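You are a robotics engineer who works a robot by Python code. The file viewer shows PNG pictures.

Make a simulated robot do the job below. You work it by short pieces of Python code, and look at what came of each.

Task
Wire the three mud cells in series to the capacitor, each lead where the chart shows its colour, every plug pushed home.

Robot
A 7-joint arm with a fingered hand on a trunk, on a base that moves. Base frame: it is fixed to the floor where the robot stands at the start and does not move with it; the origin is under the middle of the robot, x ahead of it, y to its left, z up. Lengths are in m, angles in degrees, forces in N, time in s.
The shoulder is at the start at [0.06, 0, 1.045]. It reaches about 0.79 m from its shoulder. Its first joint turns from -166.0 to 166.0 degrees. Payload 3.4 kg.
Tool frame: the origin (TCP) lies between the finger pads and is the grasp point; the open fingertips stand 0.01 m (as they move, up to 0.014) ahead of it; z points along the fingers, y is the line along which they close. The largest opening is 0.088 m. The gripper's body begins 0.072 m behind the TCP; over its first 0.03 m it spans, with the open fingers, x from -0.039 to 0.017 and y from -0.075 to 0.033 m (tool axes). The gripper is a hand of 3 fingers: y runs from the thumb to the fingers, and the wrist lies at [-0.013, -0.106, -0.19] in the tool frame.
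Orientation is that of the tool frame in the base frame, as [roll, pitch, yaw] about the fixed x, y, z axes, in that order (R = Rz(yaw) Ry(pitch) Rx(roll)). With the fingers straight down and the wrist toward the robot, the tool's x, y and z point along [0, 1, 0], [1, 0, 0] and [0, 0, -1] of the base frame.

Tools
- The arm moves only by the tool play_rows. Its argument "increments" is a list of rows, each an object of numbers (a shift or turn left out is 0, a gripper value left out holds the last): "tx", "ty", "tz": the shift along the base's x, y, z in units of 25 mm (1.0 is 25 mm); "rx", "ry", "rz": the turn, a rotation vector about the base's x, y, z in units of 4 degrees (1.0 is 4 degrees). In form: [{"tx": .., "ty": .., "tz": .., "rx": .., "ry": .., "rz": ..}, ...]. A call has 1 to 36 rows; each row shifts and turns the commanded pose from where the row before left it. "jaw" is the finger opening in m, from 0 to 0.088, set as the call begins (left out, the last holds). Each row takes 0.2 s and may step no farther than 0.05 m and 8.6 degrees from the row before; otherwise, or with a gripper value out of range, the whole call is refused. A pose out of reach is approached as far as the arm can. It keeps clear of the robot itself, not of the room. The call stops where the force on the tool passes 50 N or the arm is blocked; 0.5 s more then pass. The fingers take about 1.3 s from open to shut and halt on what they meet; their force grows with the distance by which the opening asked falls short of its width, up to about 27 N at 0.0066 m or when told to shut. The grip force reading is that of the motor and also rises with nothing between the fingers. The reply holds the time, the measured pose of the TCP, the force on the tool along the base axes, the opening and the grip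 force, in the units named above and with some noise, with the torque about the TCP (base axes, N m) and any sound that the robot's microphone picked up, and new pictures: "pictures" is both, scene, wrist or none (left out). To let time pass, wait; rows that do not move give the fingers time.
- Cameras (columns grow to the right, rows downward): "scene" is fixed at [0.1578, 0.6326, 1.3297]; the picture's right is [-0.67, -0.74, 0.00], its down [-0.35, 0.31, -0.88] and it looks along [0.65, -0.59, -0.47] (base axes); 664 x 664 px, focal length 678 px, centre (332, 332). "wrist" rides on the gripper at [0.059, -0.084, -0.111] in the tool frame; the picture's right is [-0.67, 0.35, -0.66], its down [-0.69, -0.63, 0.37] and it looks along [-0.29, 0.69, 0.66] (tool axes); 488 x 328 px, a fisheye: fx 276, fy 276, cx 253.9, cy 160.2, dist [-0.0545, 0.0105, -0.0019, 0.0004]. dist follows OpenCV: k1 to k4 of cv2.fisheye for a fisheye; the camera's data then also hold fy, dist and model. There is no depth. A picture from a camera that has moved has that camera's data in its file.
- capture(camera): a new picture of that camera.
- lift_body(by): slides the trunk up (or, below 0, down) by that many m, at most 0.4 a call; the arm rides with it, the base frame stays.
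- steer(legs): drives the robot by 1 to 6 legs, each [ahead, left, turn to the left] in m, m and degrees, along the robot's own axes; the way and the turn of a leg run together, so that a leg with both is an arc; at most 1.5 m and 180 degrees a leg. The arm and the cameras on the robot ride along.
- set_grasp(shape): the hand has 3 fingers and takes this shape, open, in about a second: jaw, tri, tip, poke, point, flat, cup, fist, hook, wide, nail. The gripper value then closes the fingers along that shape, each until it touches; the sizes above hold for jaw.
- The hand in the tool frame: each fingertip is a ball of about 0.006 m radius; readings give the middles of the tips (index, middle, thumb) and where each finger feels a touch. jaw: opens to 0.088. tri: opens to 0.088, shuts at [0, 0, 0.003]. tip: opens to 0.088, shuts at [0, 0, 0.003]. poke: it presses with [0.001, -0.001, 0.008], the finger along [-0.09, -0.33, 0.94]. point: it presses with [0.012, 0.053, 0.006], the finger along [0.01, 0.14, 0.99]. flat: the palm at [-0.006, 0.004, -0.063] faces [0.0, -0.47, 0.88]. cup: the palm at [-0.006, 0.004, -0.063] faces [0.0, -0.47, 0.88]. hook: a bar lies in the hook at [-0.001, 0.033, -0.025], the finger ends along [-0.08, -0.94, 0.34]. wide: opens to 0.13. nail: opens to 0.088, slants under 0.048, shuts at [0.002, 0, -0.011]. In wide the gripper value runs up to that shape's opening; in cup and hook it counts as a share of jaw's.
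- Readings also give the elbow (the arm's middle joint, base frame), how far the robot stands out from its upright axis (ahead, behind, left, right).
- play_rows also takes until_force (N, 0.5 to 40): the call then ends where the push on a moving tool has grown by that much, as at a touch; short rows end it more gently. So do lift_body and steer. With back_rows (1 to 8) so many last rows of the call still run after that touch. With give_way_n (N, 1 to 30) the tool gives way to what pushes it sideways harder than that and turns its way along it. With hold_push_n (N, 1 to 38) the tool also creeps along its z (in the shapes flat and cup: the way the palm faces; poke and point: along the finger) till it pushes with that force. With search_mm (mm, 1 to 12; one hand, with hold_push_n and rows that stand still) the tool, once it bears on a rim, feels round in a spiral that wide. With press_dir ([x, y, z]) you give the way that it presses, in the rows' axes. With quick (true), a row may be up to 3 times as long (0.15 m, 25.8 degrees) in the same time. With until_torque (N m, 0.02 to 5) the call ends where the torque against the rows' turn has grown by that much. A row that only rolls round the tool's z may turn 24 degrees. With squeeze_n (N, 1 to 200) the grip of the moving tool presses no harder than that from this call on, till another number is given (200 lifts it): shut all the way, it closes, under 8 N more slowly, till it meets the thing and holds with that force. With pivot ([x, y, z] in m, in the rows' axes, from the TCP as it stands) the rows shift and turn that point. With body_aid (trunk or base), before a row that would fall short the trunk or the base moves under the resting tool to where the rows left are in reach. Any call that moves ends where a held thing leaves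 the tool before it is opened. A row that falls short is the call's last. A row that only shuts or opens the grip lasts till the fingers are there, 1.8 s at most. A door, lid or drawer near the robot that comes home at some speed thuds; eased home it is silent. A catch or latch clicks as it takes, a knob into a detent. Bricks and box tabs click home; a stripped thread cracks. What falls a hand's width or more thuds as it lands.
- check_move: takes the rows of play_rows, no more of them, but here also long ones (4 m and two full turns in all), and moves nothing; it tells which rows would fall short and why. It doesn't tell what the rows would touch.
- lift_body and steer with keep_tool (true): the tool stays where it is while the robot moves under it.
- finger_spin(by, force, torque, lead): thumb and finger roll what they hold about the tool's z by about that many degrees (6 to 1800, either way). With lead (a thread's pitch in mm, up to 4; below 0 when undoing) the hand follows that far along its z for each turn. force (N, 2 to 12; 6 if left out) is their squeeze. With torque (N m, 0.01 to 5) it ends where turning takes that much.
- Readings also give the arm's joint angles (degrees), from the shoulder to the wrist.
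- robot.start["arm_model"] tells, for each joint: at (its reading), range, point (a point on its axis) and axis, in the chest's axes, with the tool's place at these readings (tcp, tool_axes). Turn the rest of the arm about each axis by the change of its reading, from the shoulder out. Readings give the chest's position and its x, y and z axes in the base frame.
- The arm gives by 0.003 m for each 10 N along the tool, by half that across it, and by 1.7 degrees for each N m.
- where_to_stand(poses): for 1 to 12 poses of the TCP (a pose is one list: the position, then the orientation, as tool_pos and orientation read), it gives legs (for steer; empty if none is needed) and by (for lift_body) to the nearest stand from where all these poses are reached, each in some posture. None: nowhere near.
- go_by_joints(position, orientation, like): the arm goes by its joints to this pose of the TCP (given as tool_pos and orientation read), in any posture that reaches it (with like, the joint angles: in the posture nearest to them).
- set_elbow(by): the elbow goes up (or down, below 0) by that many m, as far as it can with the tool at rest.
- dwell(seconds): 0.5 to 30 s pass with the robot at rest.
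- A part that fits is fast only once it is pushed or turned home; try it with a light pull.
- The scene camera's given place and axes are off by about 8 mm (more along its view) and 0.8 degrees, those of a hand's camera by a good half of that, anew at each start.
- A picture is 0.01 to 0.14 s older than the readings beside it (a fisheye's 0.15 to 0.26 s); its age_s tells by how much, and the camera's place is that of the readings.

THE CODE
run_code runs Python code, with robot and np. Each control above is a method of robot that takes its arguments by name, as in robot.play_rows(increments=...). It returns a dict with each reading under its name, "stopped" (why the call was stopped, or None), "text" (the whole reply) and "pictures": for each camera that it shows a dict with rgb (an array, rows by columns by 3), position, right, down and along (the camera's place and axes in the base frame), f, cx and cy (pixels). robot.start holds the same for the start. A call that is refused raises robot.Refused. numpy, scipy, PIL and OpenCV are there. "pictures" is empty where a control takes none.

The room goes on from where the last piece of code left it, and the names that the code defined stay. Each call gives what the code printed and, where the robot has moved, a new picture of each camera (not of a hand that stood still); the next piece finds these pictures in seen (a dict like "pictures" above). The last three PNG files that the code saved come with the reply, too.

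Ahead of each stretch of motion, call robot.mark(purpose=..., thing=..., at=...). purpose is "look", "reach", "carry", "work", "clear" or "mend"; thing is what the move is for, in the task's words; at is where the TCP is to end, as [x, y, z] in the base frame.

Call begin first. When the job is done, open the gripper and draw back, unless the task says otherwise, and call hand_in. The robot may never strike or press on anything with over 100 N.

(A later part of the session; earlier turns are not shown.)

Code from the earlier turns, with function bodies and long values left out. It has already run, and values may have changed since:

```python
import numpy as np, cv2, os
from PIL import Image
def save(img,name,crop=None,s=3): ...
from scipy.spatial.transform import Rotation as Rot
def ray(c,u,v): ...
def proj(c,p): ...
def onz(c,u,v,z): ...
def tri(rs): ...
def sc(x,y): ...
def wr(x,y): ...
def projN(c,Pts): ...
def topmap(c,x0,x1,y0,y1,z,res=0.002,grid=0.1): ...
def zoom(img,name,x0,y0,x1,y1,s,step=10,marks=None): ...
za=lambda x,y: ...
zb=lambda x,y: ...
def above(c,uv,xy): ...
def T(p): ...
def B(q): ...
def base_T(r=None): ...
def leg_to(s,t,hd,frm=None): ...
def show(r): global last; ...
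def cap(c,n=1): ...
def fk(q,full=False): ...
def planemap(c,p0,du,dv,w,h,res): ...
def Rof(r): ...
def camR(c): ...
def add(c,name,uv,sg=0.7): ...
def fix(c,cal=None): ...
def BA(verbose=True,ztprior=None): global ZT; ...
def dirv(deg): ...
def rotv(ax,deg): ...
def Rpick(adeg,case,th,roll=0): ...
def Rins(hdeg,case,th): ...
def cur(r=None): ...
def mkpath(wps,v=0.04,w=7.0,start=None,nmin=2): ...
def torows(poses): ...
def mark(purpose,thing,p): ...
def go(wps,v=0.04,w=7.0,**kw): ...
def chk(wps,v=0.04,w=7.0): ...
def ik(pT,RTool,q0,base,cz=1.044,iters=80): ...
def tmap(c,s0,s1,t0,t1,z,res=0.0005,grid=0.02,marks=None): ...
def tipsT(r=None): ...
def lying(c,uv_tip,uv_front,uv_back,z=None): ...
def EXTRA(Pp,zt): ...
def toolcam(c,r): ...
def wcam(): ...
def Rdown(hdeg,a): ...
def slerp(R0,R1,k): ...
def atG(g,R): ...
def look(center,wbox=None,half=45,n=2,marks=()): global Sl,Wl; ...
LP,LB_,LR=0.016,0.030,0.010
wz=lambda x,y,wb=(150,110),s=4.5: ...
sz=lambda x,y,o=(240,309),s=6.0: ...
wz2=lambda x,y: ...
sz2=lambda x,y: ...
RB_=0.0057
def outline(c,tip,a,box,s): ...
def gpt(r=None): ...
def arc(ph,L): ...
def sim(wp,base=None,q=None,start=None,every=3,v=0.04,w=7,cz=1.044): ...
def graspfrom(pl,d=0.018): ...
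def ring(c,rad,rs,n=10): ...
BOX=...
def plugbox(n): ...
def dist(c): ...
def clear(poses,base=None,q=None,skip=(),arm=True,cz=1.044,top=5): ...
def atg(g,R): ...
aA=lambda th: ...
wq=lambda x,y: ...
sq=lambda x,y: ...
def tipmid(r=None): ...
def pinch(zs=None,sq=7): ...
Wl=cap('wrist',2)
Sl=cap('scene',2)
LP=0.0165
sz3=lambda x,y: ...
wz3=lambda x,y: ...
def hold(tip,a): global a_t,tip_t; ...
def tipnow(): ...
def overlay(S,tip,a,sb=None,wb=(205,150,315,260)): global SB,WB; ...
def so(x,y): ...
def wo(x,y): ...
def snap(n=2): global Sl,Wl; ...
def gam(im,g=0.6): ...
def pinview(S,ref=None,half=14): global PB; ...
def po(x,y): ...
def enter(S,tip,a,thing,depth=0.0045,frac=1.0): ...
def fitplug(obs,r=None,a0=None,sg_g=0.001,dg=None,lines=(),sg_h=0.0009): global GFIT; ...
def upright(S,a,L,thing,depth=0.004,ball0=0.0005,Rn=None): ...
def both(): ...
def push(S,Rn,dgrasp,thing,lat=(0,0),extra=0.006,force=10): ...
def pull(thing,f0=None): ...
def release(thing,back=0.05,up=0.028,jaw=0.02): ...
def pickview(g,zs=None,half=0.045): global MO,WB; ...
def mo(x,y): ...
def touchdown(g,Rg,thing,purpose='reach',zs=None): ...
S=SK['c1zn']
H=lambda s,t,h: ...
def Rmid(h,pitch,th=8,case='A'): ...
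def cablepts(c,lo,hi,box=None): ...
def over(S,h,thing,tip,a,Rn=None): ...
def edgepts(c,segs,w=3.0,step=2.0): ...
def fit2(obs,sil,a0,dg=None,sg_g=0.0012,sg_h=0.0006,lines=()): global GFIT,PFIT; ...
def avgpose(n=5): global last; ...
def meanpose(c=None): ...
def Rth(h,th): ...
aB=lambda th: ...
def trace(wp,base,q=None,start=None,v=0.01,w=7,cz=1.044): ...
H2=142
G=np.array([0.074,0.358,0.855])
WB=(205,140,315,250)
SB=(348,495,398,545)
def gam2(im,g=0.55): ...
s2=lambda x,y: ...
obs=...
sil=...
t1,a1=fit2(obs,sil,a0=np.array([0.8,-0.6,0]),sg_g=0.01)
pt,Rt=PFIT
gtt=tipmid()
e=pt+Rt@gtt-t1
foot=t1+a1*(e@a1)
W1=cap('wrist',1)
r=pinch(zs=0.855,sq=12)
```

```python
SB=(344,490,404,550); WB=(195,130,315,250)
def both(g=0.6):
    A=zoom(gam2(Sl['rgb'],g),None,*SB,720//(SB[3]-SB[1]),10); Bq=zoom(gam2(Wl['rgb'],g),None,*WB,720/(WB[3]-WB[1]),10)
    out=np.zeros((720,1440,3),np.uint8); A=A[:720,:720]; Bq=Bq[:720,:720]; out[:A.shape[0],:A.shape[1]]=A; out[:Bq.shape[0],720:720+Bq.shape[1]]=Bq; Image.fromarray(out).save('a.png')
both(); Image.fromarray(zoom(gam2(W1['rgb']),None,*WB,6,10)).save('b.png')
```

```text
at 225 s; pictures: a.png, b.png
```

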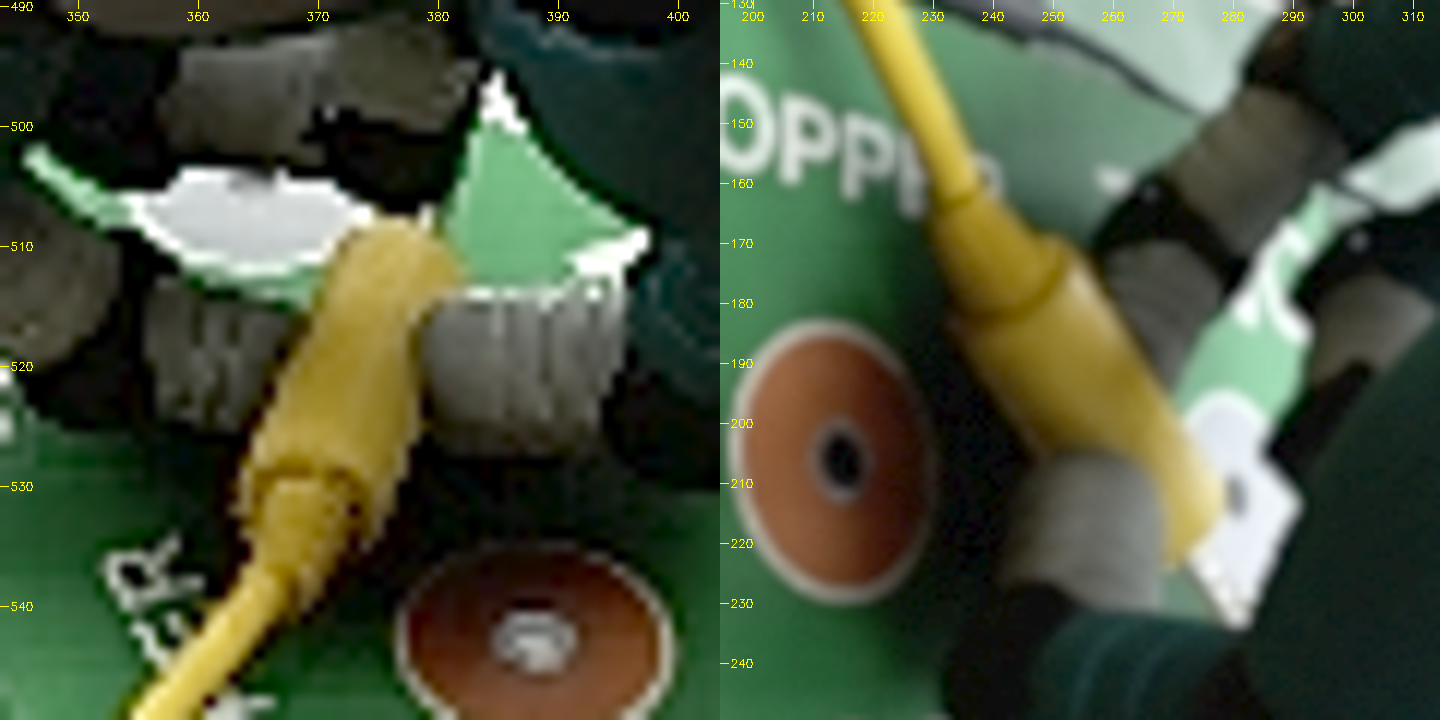

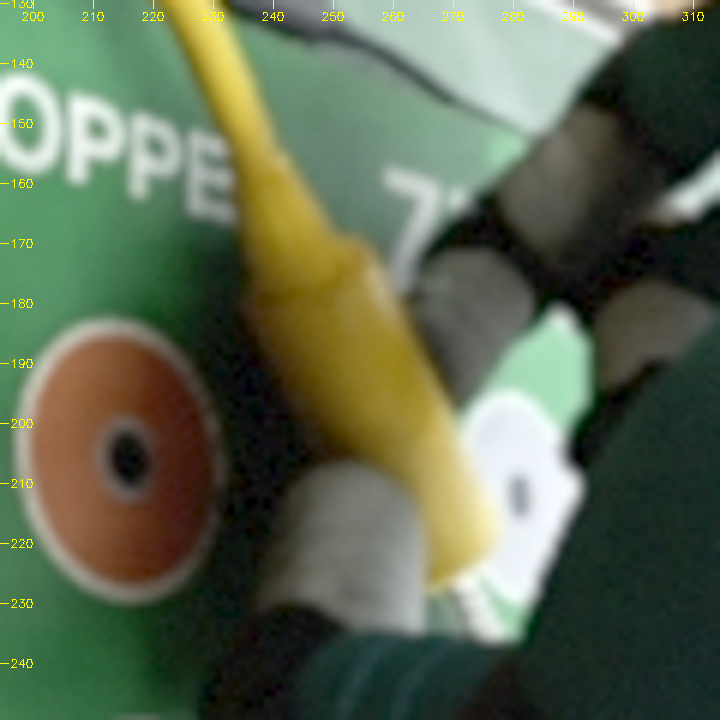

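```python
gt=np.array([0.003,-0.0022,-0.011])
wp=[atg(G+[0,0,0.013],Rth(H2,101)),atg(G+[0.002,0,0.022],Rth(H2,94))]
mark('carry','yellow plug to cell 1 zinc socket',atg(S+[0,0,0.036],Rth(135,8))[0])
r=go(wp,v=0.006,w=6); print(r['fingertips'],r.get('touch'))
if 0.004<r['width']<0.009:
    wp=[atg(G+[0.012,-0.001,0.033],Rth(140,62)),atg(S+[-0.006,0.003,0.038],Rth(137,30)),atg(S+[-0.003,0.003,0.035],Rth(135,8))]
    r=go(wp,v=0.02,w=7); print(r['fingertips'],r.get('touch'))
snap(2); SB=(334,456,394,516); WB=(205,150,315,260); both(); pinview(S)
```

```text
t 226.1 stopped None | TCP(table) [0.0802 0.3569 0.8653] ori [-179.5, 4.0, 120.1] F [ 0.1338 -0.5934 -0.3   ] w 0.0049 grip 5.7
   q [-22.5, 56.5, -33.5, 67.7, -0.8, 36.0, 45.4] base [ 0.043 -0.294 89.669] chest z 1.0425
   rows 5 err mm [0.1 0.5 0.9] deg 0.55
[[0.003, 0.0069, -0.0097], [-0.0071, -0.0017, -0.0494], [0.0027, -0.0118, -0.0117]] [[0.0041, 0.0045, -0.0114], None, [0.0026, -0.0067, -0.0114]]
t 230.4 stopped None | TCP(table) [0.0981 0.3668 0.8845] ori [179.6, -82.2, 113.1] F [-0.7409 -0.3019  0.1   ] w 0.0046 grip 5.5
   q [63.3, 85.3, 60.9, 95.5, -40.3, -31.5, 45.1] base [ 0.043 -0.294 89.669] chest z 1.0425
   rows 15 err mm [-0.3 -0.3  0.9] deg 0.24
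[[0.0032, 0.0069, -0.0113], [-0.0071, -0.0017, -0.0494], [0.0026, -0.011, -0.0114]] [[0.0029, 0.0038, -0.0111], None, [0.0027, -0.0074, -0.0108]]
pin box (350, 482, 378, 512) 24 socket px 364.61992582574027 504.3145547627772
at 231 s; pictures: scene, wrist, a.png, b.png
```

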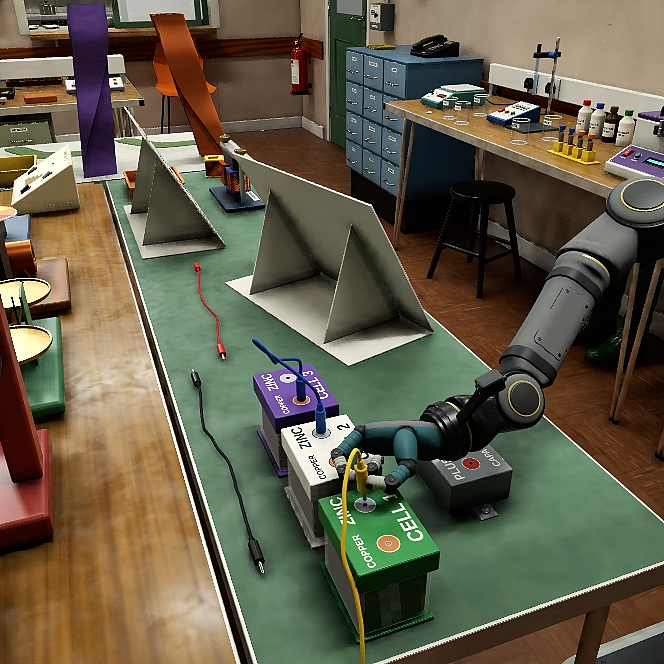

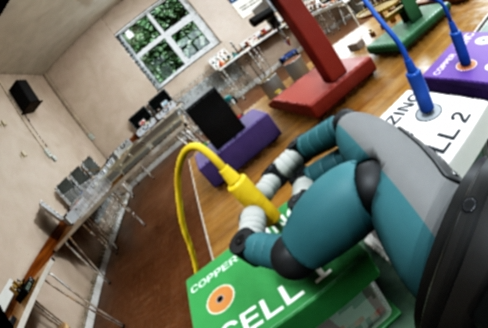

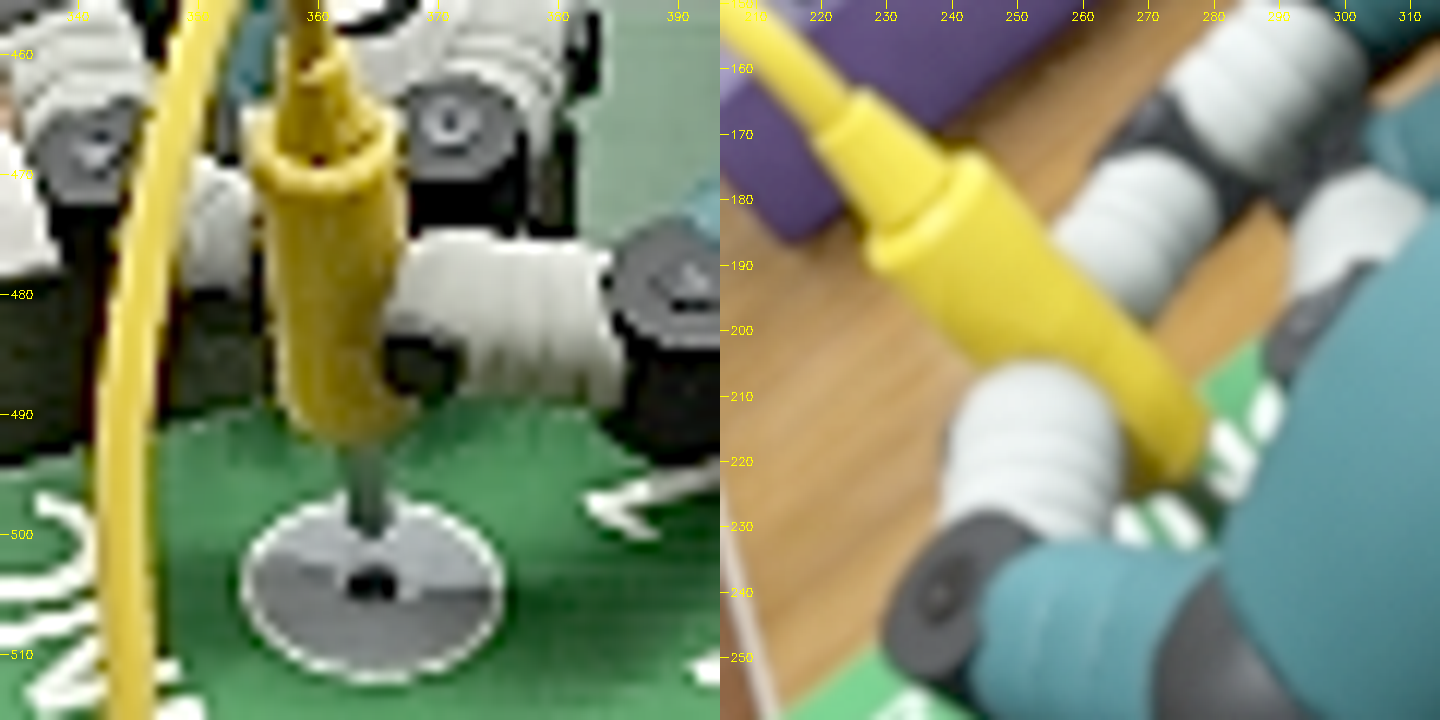

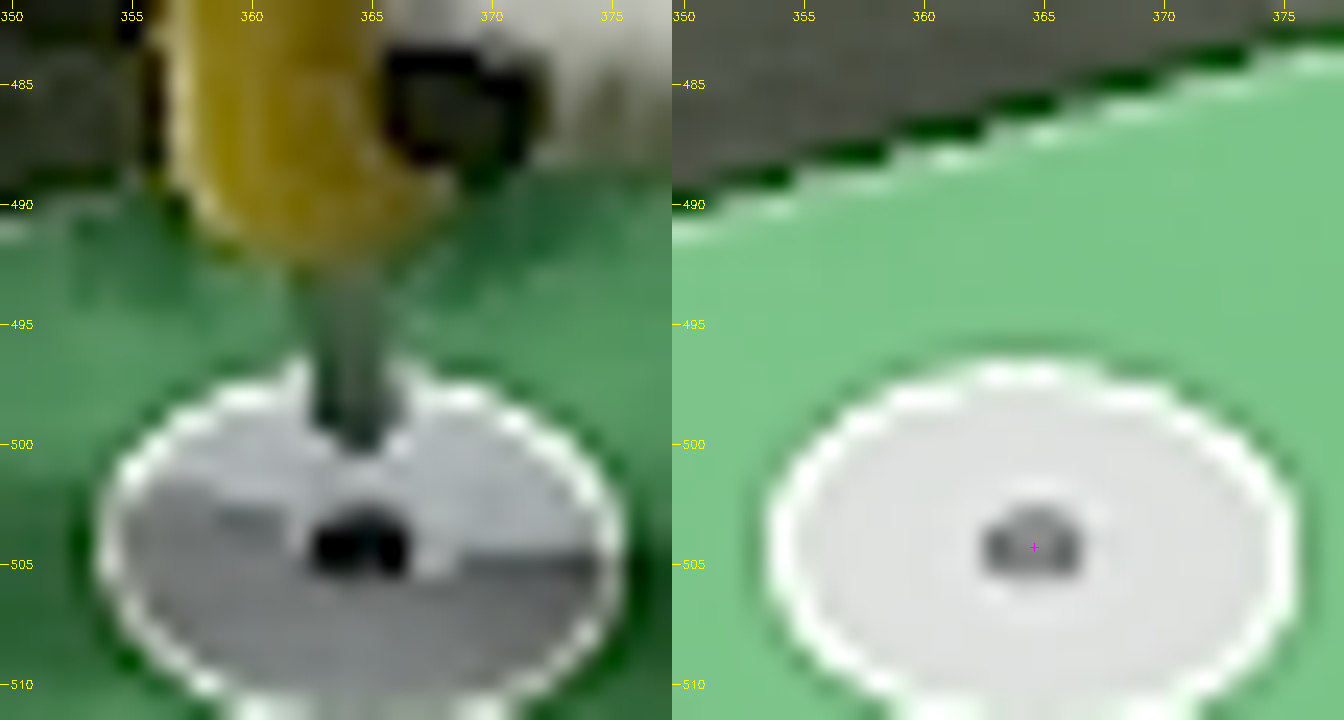

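```python
obs=[(Sl,0.002,364.4,498.4,0.35),(Sl,LP,362.8,488.3,0.6),(Sl,LP+LB_,*so(320,143),0.6),(Wl,LP+LB_,*wo(922,208),1.0),(Wl,LP+LB_+LR,*wo(840,113),1.2)]
segs=[(wo(1000,185),wo(1190,385),RB_),(wo(890,285),wo(965,355),RB_)]
sil=edgepts(Wl,segs)
tip,a=fit2(obs,sil,a0=np.array([0.1,-0.1,-1.]),dg=0.029); print('ball-S',((tip-a*0.002-S)*1e3).round(1))
def slope(sil,n):
    P=np.array([s_[1:3] for s_ in sil[:n]]); u=np.linalg.svd(P-P.mean(0))[2][0]; return np.degrees(np.arctan(u[1]/u[0]))
n0=len(edgepts(Wl,segs[:1])); s0=slope(sil,n0)
W2=cap('wrist',1); s1=slope(edgepts(W2,segs[:1]),n0); print('edge slope',s0,s1)
d=S+[0,0,0.002]-(tip-a*0.002)
if abs(s1-s0)<1.0 and np.linalg.norm(d[:2])<0.004 and -a[2]>0.95:
    p,R=cur(); e=d+a*0.007
    mark('work','yellow plug into cell 1 zinc socket',p+e)
    r=robot.play_rows(increments=torows([(p,R),(p+d*[.7,.7,.3],R),(p+d*[1,1,.7],R),(p+d,R),(p+d+a*0.002,R),(p+d+a*0.0045,R),(p+e,R),(p+e,R)]),until_force=3); show(r); print((gpt()-S)*1e3)
    snap(1); both(); pinview(S)
```

```text
tip [0.1064 0.3546 0.8606] +- [0.5 0.4 0.5] axis [ 0.0448 -0.1447 -0.9885] tilt 8.7 tool axis [-0.9975 -0.0706  0.0022] grasp 0.0285 dh [ 0.5  0.4  0.3 -0. ] 
res [ 0.4  1.   0.5  0.4 -0.3 -1.3  0.6 -0.4 -0.1 -0.2 -0.1 -1.   0.1  0.   0.9  0.7  0.5 -0.1 -0.6  0.4  0.5  0.3  0.   0.2 -0.7 -0.8 -0.4 -0.1  0.4  0.4 -0.2
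 -0.4 -0.   0.3  0.6  0.3  0.4 -0.2 -0.2 -0.5 -0.4 -1.1 -1.7 -1.2 -0.2  0.9  1.2  1.3  0.9]
ball-S [-0.4  0.4  7.7]
edge slope 47.86162340478867 47.438444467825185
t 236.1 stopped stopped in row 7: the force on the tool changed by as much as was asked; the commanded pose now lies on the row's line, as far along as the tool got | TCP(table) [0.1007 0.3665 0.8741] ori [179.6, -82.2, 113.1] F [ 0.1303 -0.0549  1.3   ] w 0.0045 grip 8.0
   q [63.2, 86.9, 60.4, 94.7, -42.1, -31.8, 45.6] base [ 0.043 -0.294 89.669] chest z 1.0425
[ 0.2487  3.456  23.7381]
pin box (350, 482, 378, 512) 24 socket px 364.61992582574027 504.3145547627772
at 236 s; pictures: scene, wrist, a.png, b.png
```

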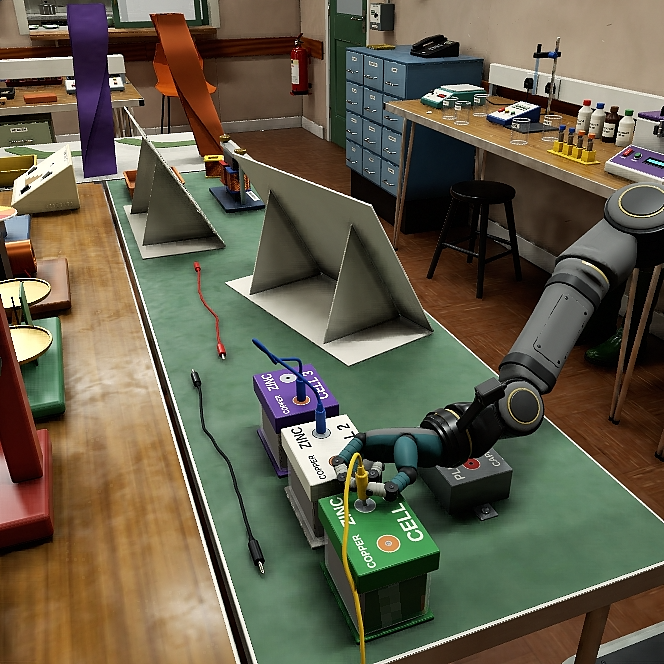

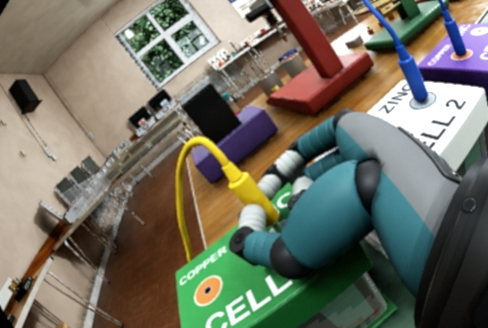

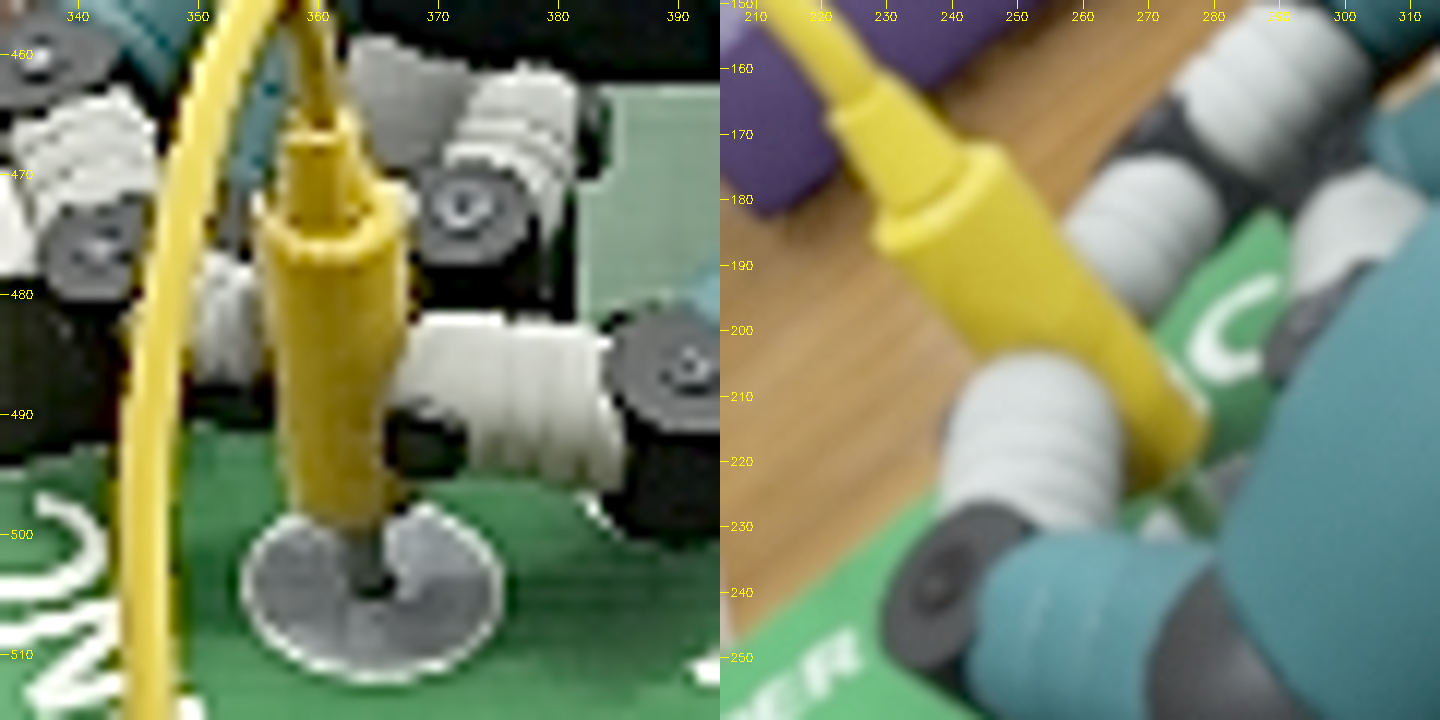

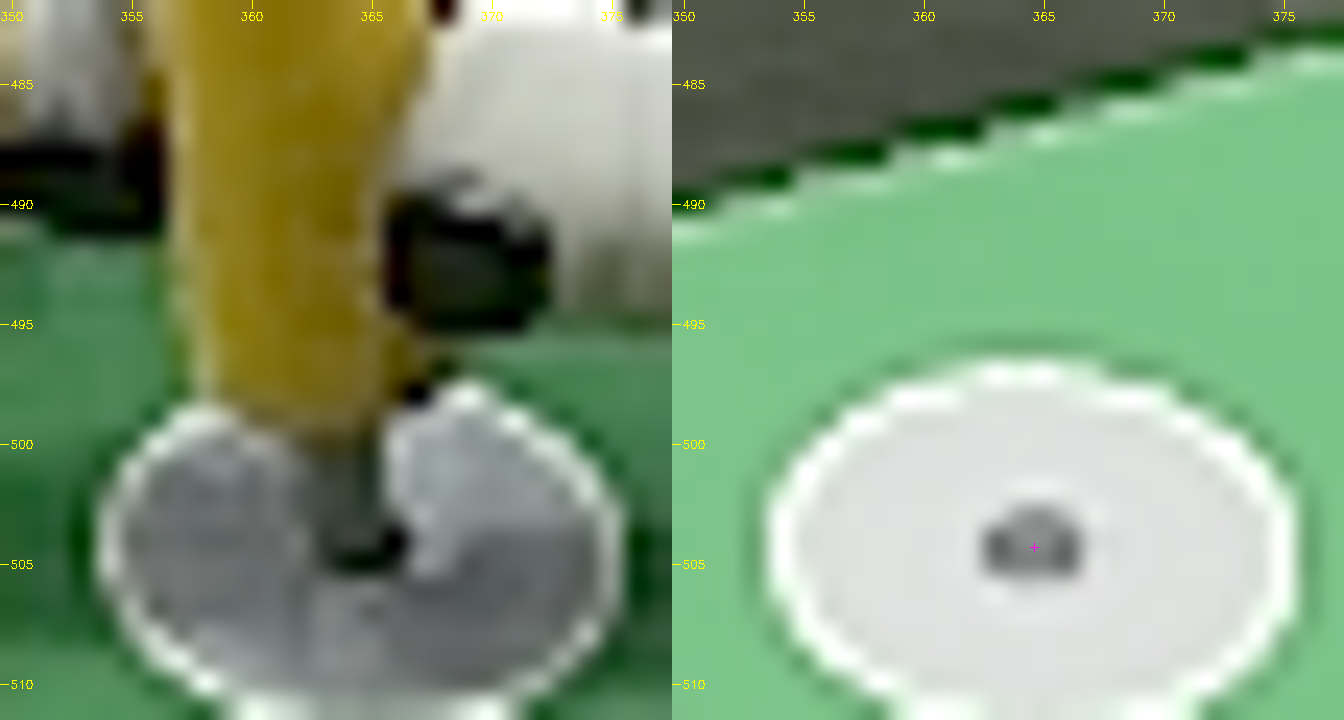

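```python
gt=tipmid(); print(gt)
for th in (32,38,44):
    Rn=Rdown(135,aA(th)+[0,-0.045,0]); print(th); clear([atg(S+[0,0,0.012],Rn)]); clear([atg(S+[0,0,0.009],Rn)])
```

```text
[ 0.003  -0.0016 -0.011 ]
32
clear: [(('fing', 'c2'), -1, 0), (('thumb', 'c1'), 0, 0), (('fing', 'c1'), 1, 0), (('palm', 'c2'), 13, 0), (('palm', 'c1'), 22, 0)] ik err 0.0 q [ 53.  64.  48.  99. -12. -25.  28.]
clear: [(('fing', 'c2'), -4, 0), (('thumb', 'c1'), -3, 0), (('fing', 'c1'), -2, 0), (('palm', 'c2'), 10, 0), (('palm', 'c1'), 20, 0)] ik err 0.0 q [ 53.  65.  48.  98. -13. -25.  28.]
38
clear: [(('thumb', 'c1'), 0, 0), (('fing', 'c2'), 2, 0), (('fing', 'c1'), 3, 0), (('palm', 'c2'), 18, 0), (('palm', 'c1'), 25, 0)] ik err 0.0 q [ 48.  58.  43.  98.  -4. -22.  24.]
clear: [(('thumb', 'c1'), -3, 0), (('fing', 'c2'), -1, 0), (('fing', 'c1'), 0, 0), (('palm', 'c2'), 15, 0), (('palm', 'c1'), 23, 0)] ik err 0.0 q [ 48.  59.  43.  98.  -4. -22.  24.]
44
clear: [(('thumb', 'c1'), 1, 0), (('fing', 'c2'), 4, 0), (('fing', 'c1'), 6, 0), (('palm', 'c2'), 23, 0), (('palm', 'c1'), 29, 0)] ik err 0.0 q [ 41.  53.  36.  98.   4. -18.  21.]
clear: [(('thumb', 'c1'), -2, 0), (('fing', 'c2'), 1, 0), (('fing', 'c1'), 3, 0), (('palm', 'c2'), 20, 0), (('palm', 'c1'), 26, 0)] ik err 0.0002 q [ 41.  53.  36.  97.   4. -19.  21.]
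at 236 s; pictures: none, as the robot has not moved
```

```python
def push(S,Rn,dgrasp,thing,lat=(0,0),extra=0.006,force=10,sq=20):
    p,R=cur(); gt=tipmid(); g=p+R@gt; h0=g[2]-S[2]; hf=dgrasp
    gl=g+np.array([lat[0],lat[1],0]); poses=[(p,R)]
    n=max(3,int(np.ceil(np.degrees(Rot.from_matrix(Rn@R.T).magnitude())/5)))
    for i in range(1,n+1):
        k=i/n; Rk=slerp(R,Rn,k); gk=g+(gl-g)*min(1,2*k); gk[2]=S[2]+h0+(hf+0.004-h0)*k**1.5; poses.append((gk-Rk@gt,Rk))
    for h in np.arange(hf+0.002,hf-extra-1e-6,-0.002): gk=gl.copy(); gk[2]=S[2]+h; poses.append((gk-Rn@gt,Rn))
    mark('work',thing,np.array([gl[0],gl[1],S[2]+hf])-Rn@gt)
    r=robot.play_rows(increments=torows(poses),until_force=force,squeeze_n=sq); show(r)
    print('  g-S',((gpt()-S)*1e3).round(1),r['fingertips'],r.get('touch'),[l for l in r['text'].split('\n') if l.startswith('heard')])
    return r
r=push(S,Rdown(135,aA(40)+[0,-0.02,0]),0.012,'yellow plug home in cell 1 zinc socket',lat=(-0.0005,-0.003))
snap(2); both()
```

```text
t 238.9 stopped stopped in row 12: the force on the tool changed by as much as was asked; the commanded pose now lies on the row's line, as far along as the tool got | TCP(table) [0.1009 0.3617 0.8617] ori [177.3, -49.9, 115.7] F [-2.2056  2.2328  0.1   ] w 0.0042 grip 20.4
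   q [42.3, 54.3, 37.8, 97.3, 1.1, -20.4, 26.1] base [ 0.043 -0.294 89.669] chest z 1.0424
  g-S [-2.5  2.  16.6] [[0.0035, 0.0071, -0.0104], [-0.0066, -0.0015, -0.05], [0.0039, -0.0094, -0.0113]] [[0.0023, 0.0039, -0.0082], None, [0.0023, -0.0061, -0.0091]] []
at 239 s; pictures: scene, wrist, a.png
```

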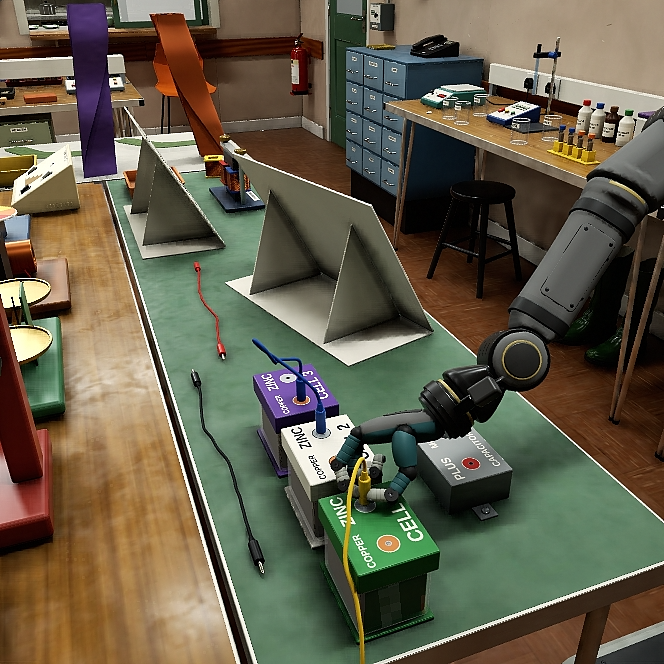

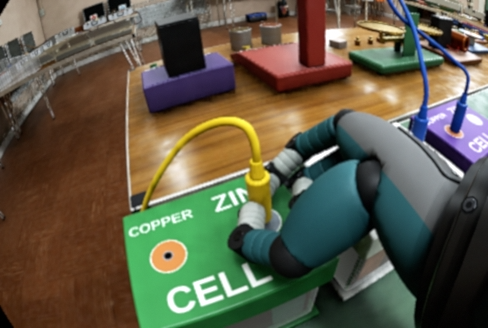

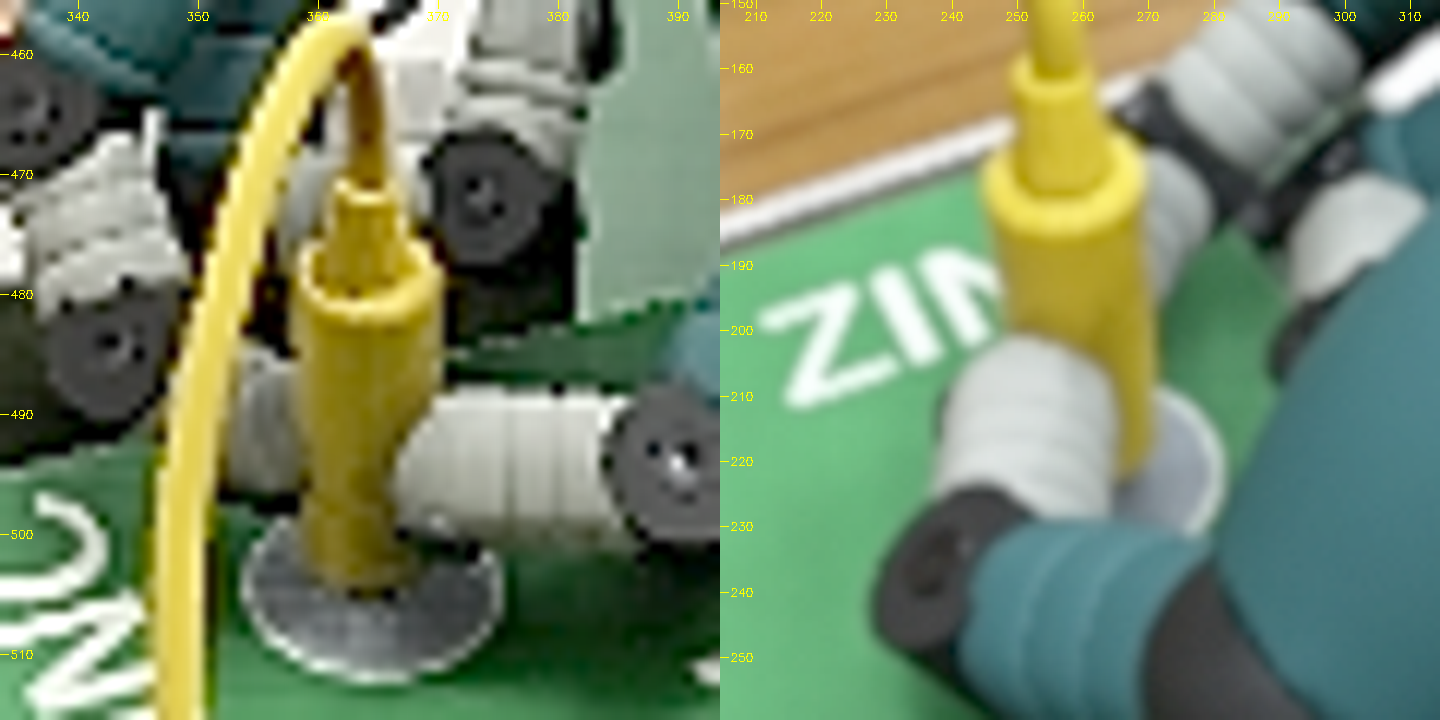

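```python
p,R=cur(); lat=np.array([-0.0011,0.0011,0])
mark('work','yellow plug home in cell 1 zinc socket',p+lat-[0,0,0.005])
poses=[(p,R)]+[(p+lat-[0,0,d],R) for d in (0.001,0.003,0.005,0.007,0.009,0.011,0.012)]
r=robot.play_rows(increments=torows(poses),until_force=13); show(r)
print('  g-S',((gpt()-S)*1e3).round(1),r['fingertips'],r.get('touch'),[l for l in r['text'].split('\n') if l.startswith('heard')])
snap(2); both()
```

```text
t 241.0 stopped stopped in row 7: the force on the tool changed by as much as was asked; the commanded pose now lies on the row's line, as far along as the tool got | TCP(table) [0.0986 0.3618 0.8566] ori [177.2, -49.9, 115.7] F [-0.5042  0.4424  2.4   ] w 0.0049 grip 20.1
   q [41.8, 55.0, 37.5, 96.8, 1.0, -20.8, 26.0] base [ 0.043 -0.294 89.669] chest z 1.0424
  g-S [-5.   2.2 10.9] [[0.0028, 0.007, -0.0095], [-0.0066, -0.0015, -0.05], [0.0039, -0.0094, -0.0113]] [[0.0012, 0.0046, -0.0085], None, [0.0029, -0.007, -0.0099]] ['heard: snap']
at 241 s; pictures: scene, wrist, a.png
```

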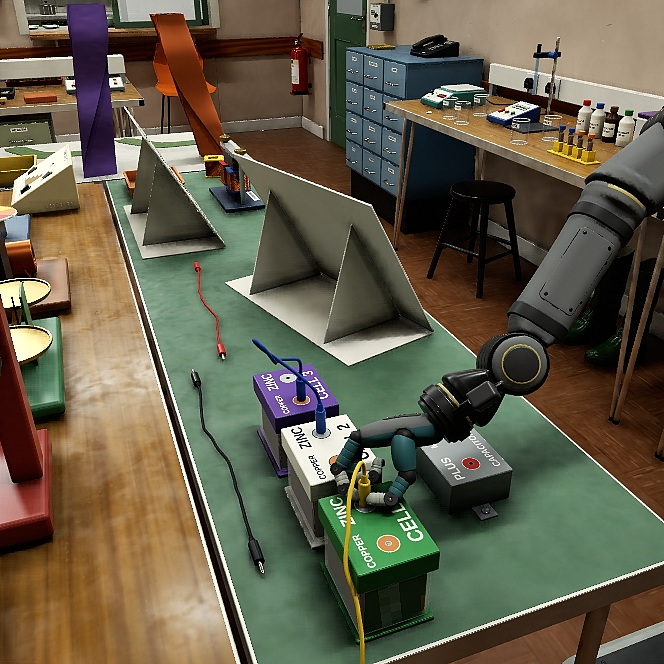

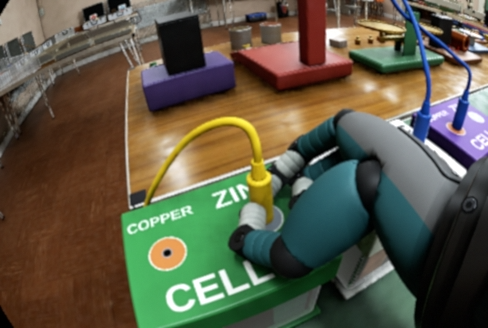

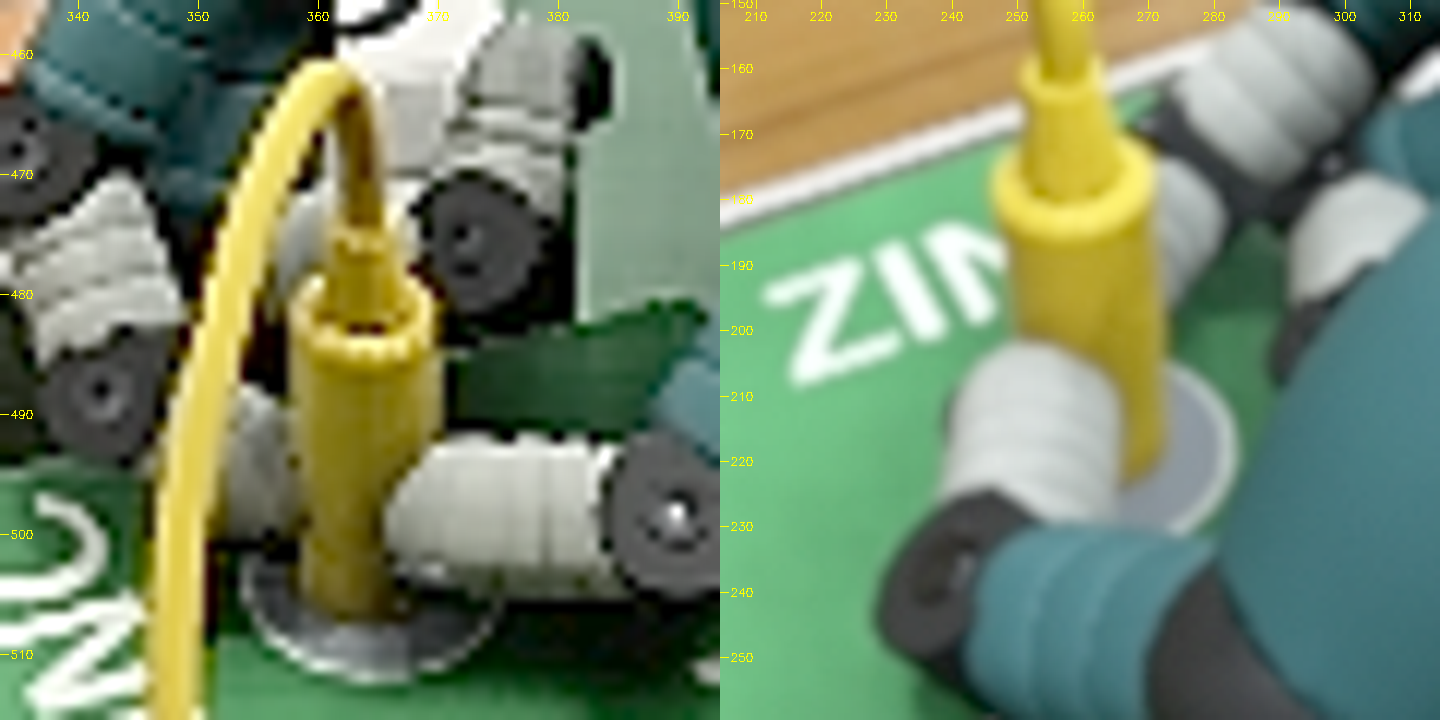

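```python
r=pull('yellow plug in cell 1 zinc socket'); print((gpt()-S)*1e3)
snap(2); both()
```

```text
t 242.2 stopped None | TCP(table) [0.0994 0.3622 0.8568] ori [177.9, -49.8, 115.2] F [-1.0669  4.2085 -2.1   ] w 0.0041 grip 19.5
   q [41.8, 54.5, 37.4, 97.0, 1.4, -20.2, 26.0] base [ 0.043 -0.294 89.669] chest z 1.0425
  pull mean F [-1.3338  3.8298 -1.79  ] []
[-3.6943  2.4542 11.1638]
at 242 s; pictures: scene, wrist, a.png
```

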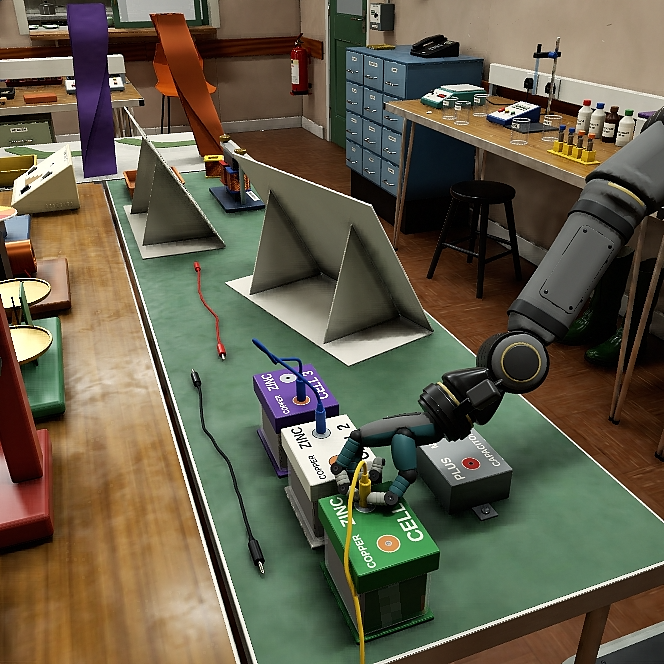

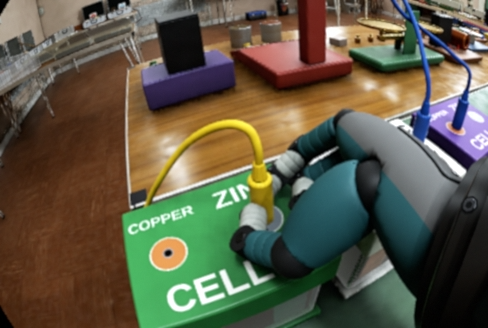

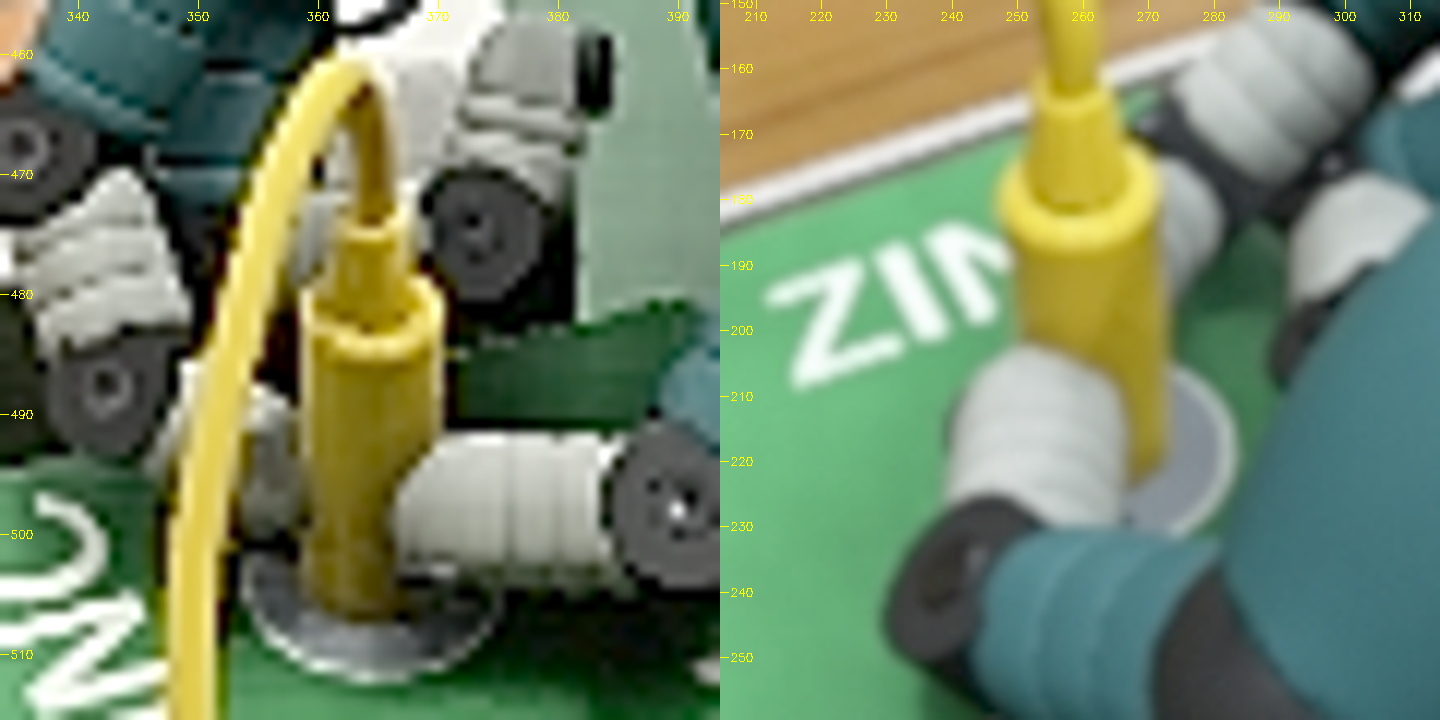

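```python
plugbox('c1zn'); print(BOX)
# where the free plug hung in the earlier wrist picture
def RB(h,th): return Rdown(h,aB(th))
p,R=cur(); gt=np.array([0,0,0.003])
P0=np.array([-0.015,0.38,0.69])
def wpair(h,th=15,P0=P0):
    hv=dirv(h)
    return [(p-dirv(135)*0.03+[0,0,0.035],R),
        (np.array([0.04,0.29,0.93]),Rth(165,80)),
        (np.array([-0.05,0.30,0.86]),Rth(195,120)),
        (P0-hv*0.08+[0,0,0.07],Rth(h+180,148)),
        atg(P0-hv*0.04+[0,0,0.012],RB(h,th)),atg(P0,RB(h,th))]
print(np.abs(Rth(210,165)-RB(30,15)).max())
for h in (30,45):
    wp=wpair(h); sim(wp,every=3,v=0.04,w=7); clear(mkpath(wp)[2:])
```

```text
{'c1': ([0.024, 0.313, 0.76], [0.134, 0.397, 0.856]), 'c2': ([0.152, 0.313, 0.76], [0.263, 0.397, 0.856]), 'c3': ([0.281, 0.313, 0.76], [0.393, 0.397, 0.856]), 'cap': ([0.15, 0.143, 0.76], [0.272, 0.228, 0.806]), 'table': ([0, 0, 0.7], [2, 1.0, np.float64(0.7609172114163422)]), 'p_c3cu': (array([0.3021, 0.3499, 0.8555]), array([0.3141, 0.3619, 0.8975])), 'p_c2zn': (array([0.2305, 0.3484, 0.8547]), array([0.2425, 0.3604, 0.8967])), 'p_c1zn': (array([0.1007, 0.3485, 0.8549]), array([0.1127, 0.3605, 0.8969]))}
2.220446049250313e-16
0 [ 42.  55.  38.  98.   1. -21.  26.] err 0.0001 0.0 elbow [ 0.18 -0.05  1.17] wrist [0.133 0.178 0.967] cam [0.07  0.26  0.981]
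3 [ 49.  43.  41. 105.  -1. -13.  26.] err 0.0 0.0 elbow [ 0.18 -0.09  1.22] wrist [0.155 0.154 1.022] cam [0.086 0.232 1.027]
6 [ 36.  29.  29. 107.   0.   1.  21.] err 0.0 0.0 elbow [ 0.12 -0.1   1.26] wrist [0.122 0.154 1.077] cam [0.041 0.216 1.052]
9 [ 10.  24.   8. 103.  -8.  15.  24.] err 0.0 0.0 elbow [ 0.06 -0.1   1.27] wrist [0.064 0.172 1.112] cam [-0.017  0.212  1.06 ]
12 [-13.  26.  -7. 101. -27.  16.  34.] err 0.0 0.0 elbow [ 0.02 -0.09  1.26] wrist [-0.003  0.178  1.103] cam [-0.073  0.201  1.029]
15 [-34.  35. -22.  98. -44.  16.  43.] err 0.0 0.0 elbow [-0.04 -0.08  1.24] wrist [-0.07   0.178  1.062] cam [-0.119  0.189  0.971]
18 [-52.  52. -38.  94. -56.  13.  56.] err 0.0001 0.0 elbow [-0.12 -0.08  1.18] wrist [-0.126  0.171  0.996] cam [-0.149  0.18   0.895]
21 [-63.  82. -53.  81. -61.  11.  72.] err 0.0001 0.0 elbow [-0.18 -0.09  1.06] wrist [-0.163  0.171  0.889] cam [-0.159  0.192  0.787]
24 [-55. 105. -52.  57. -64.  31.  73.] err 0.0002 0.0 elbow [-0.14 -0.07  0.96] wrist [-0.155  0.177  0.765] cam [-0.121  0.213  0.673]
26 [-47. 108. -53.  51. -68.  31.  75.] err 0.0 0.0 elbow [-0.11 -0.05  0.95] wrist [-0.12   0.197  0.752] cam [-0.087  0.234  0.66 ]
clear: [(('fing', 'p_c1zn'), 24, 0), (('thumb', 'p_c1zn'), 29, 0), (('thumb', 'c1'), 32, 0), (('fing', 'c2'), 33, 0), (('fing', 'c1'), 37, 0)] ik err 0.0002 q [-47. 108. -53.  51. -68.  31.  75.]
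0 [ 42.  55.  38.  98.   1. -21.  26.] err 0.0001 0.0 elbow [ 0.18 -0.05  1.17] wrist [0.133 0.178 0.967] cam [0.07  0.26  0.981]
3 [ 49.  43.  41. 105.  -1. -13.  26.] err 0.0 0.0 elbow [ 0.18 -0.09  1.22] wrist [0.154 0.154 1.022] cam [0.086 0.232 1.027]
6 [ 35.  29.  28. 107.   0.   1.  21.] err 0.0 0.0 elbow [ 0.12 -0.1   1.26] wrist [0.12  0.154 1.078] cam [0.04  0.216 1.053]
9 [  9.  24.   8. 102.  -8.  15.  24.] err 0.0 0.0 elbow [ 0.06 -0.1   1.27] wrist [0.061 0.173 1.113] cam [-0.019  0.212  1.059]
12 [-15.  27.  -9. 101. -28.  16.  35.] err 0.0 0.0 elbow [ 0.01 -0.09  1.26] wrist [-0.009  0.178  1.101] cam [-0.078  0.201  1.025]
15 [-35.  37. -23.  98. -44.  16.  44.] err 0.0 0.0 elbow [-0.05 -0.08  1.23] wrist [-0.078  0.178  1.057] cam [-0.125  0.189  0.965]
18 [-57.  53. -45.  98. -58.   5.  60.] err 0.0 0.0 elbow [-0.13 -0.09  1.18] wrist [-0.112  0.163  0.997] cam [-0.136  0.172  0.896]
21 [-77.  95. -72.  98. -36. -19.  64.] err 0.0001 0.0 elbow [-0.2  -0.14  1.01] wrist [-0.114  0.144  0.916] cam [-0.12   0.161  0.814]
24 [-76. 118. -73.  85.  25. -11.  12.] err 0.0 0.0 elbow [-0.17 -0.15  0.91] wrist [-0.107  0.14   0.807] cam [-0.092  0.176  0.71 ]
27 [-58. 118. -69.  67.  73. -20. -48.] err 0.0 0.0 elbow [-0.13 -0.09  0.91] wrist [-0.069  0.176  0.752] cam [-0.046  0.22   0.66 ]
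clear: [(('wrist', 'table'), 19, 25), (('flange', 'table'), 22, 25), (('fing', 'p_c1zn'), 25, 0), (('thumb', 'p_c1zn'), 29, 0), (('thumb', 'c1'), 33, 0)] ik err 0.0001 q [-58. 118. -69.  67.  73. -20. -48.]
at 242 s; pictures: none, as the robot has not moved
```

```python
wp=wpair(30)
mark('clear','yellow plug in cell 1 zinc socket',wp[0][0])
r=robot.play_rows(increments=[{'tz':-0.02},{}],jaw=0.024,squeeze_n=200); show(r)
p,R=cur(); wp=[(p-dirv(135)*0.014+[0,0,0.010],R),(p-dirv(135)*0.034+[0,0,0.036],R)]+wp[1:3]
rows=torows(mkpath(wp,0.04,7)); print(len(rows)); print(robot.check_move(increments=rows)['text'])
mark('reach','hanging yellow plug',wp[-1][0])
r=go(wp,v=0.035,w=7,jaw=0.035)
snap(2); Image.fromarray(zoom(gam2(Wl['rgb'],0.7),None,0,0,488,328,3,20)).save('a.png')
```

```text
t 244.2 stopped None | TCP(table) [0.1022 0.3619 0.8567] ori [177.9, -49.8, 115.2] F [ 1.0941  0.2299 -0.3   ] w 0.0238 grip 0.1
   q [41.9, 54.6, 37.4, 96.9, 1.3, -20.1, 26.1] base [ 0.043 -0.294 89.669] chest z 1.0425
18
every row is in reach
fingertips at the last pose, as now bent (base frame): [[0.359, 0.272, 0.87], [0.35, 0.252, 0.901], [0.354, 0.235, 0.871]]
t 249.2 stopped None | TCP(table) [-0.054   0.3001  0.8613] ori [179.9, 29.8, 172.7] F [-1.5229  0.0274  0.7   ] w 0.0352 grip 0.1
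   q [-39.3, 42.2, -24.9, 94.6, -53.0, 17.1, 47.8] base [ 0.043 -0.294 89.669] chest z 1.0439
   rows 18 err mm [ 4.  -0.1 -1.3] deg 0.23
at 249 s; pictures: scene, wrist, a.png
```

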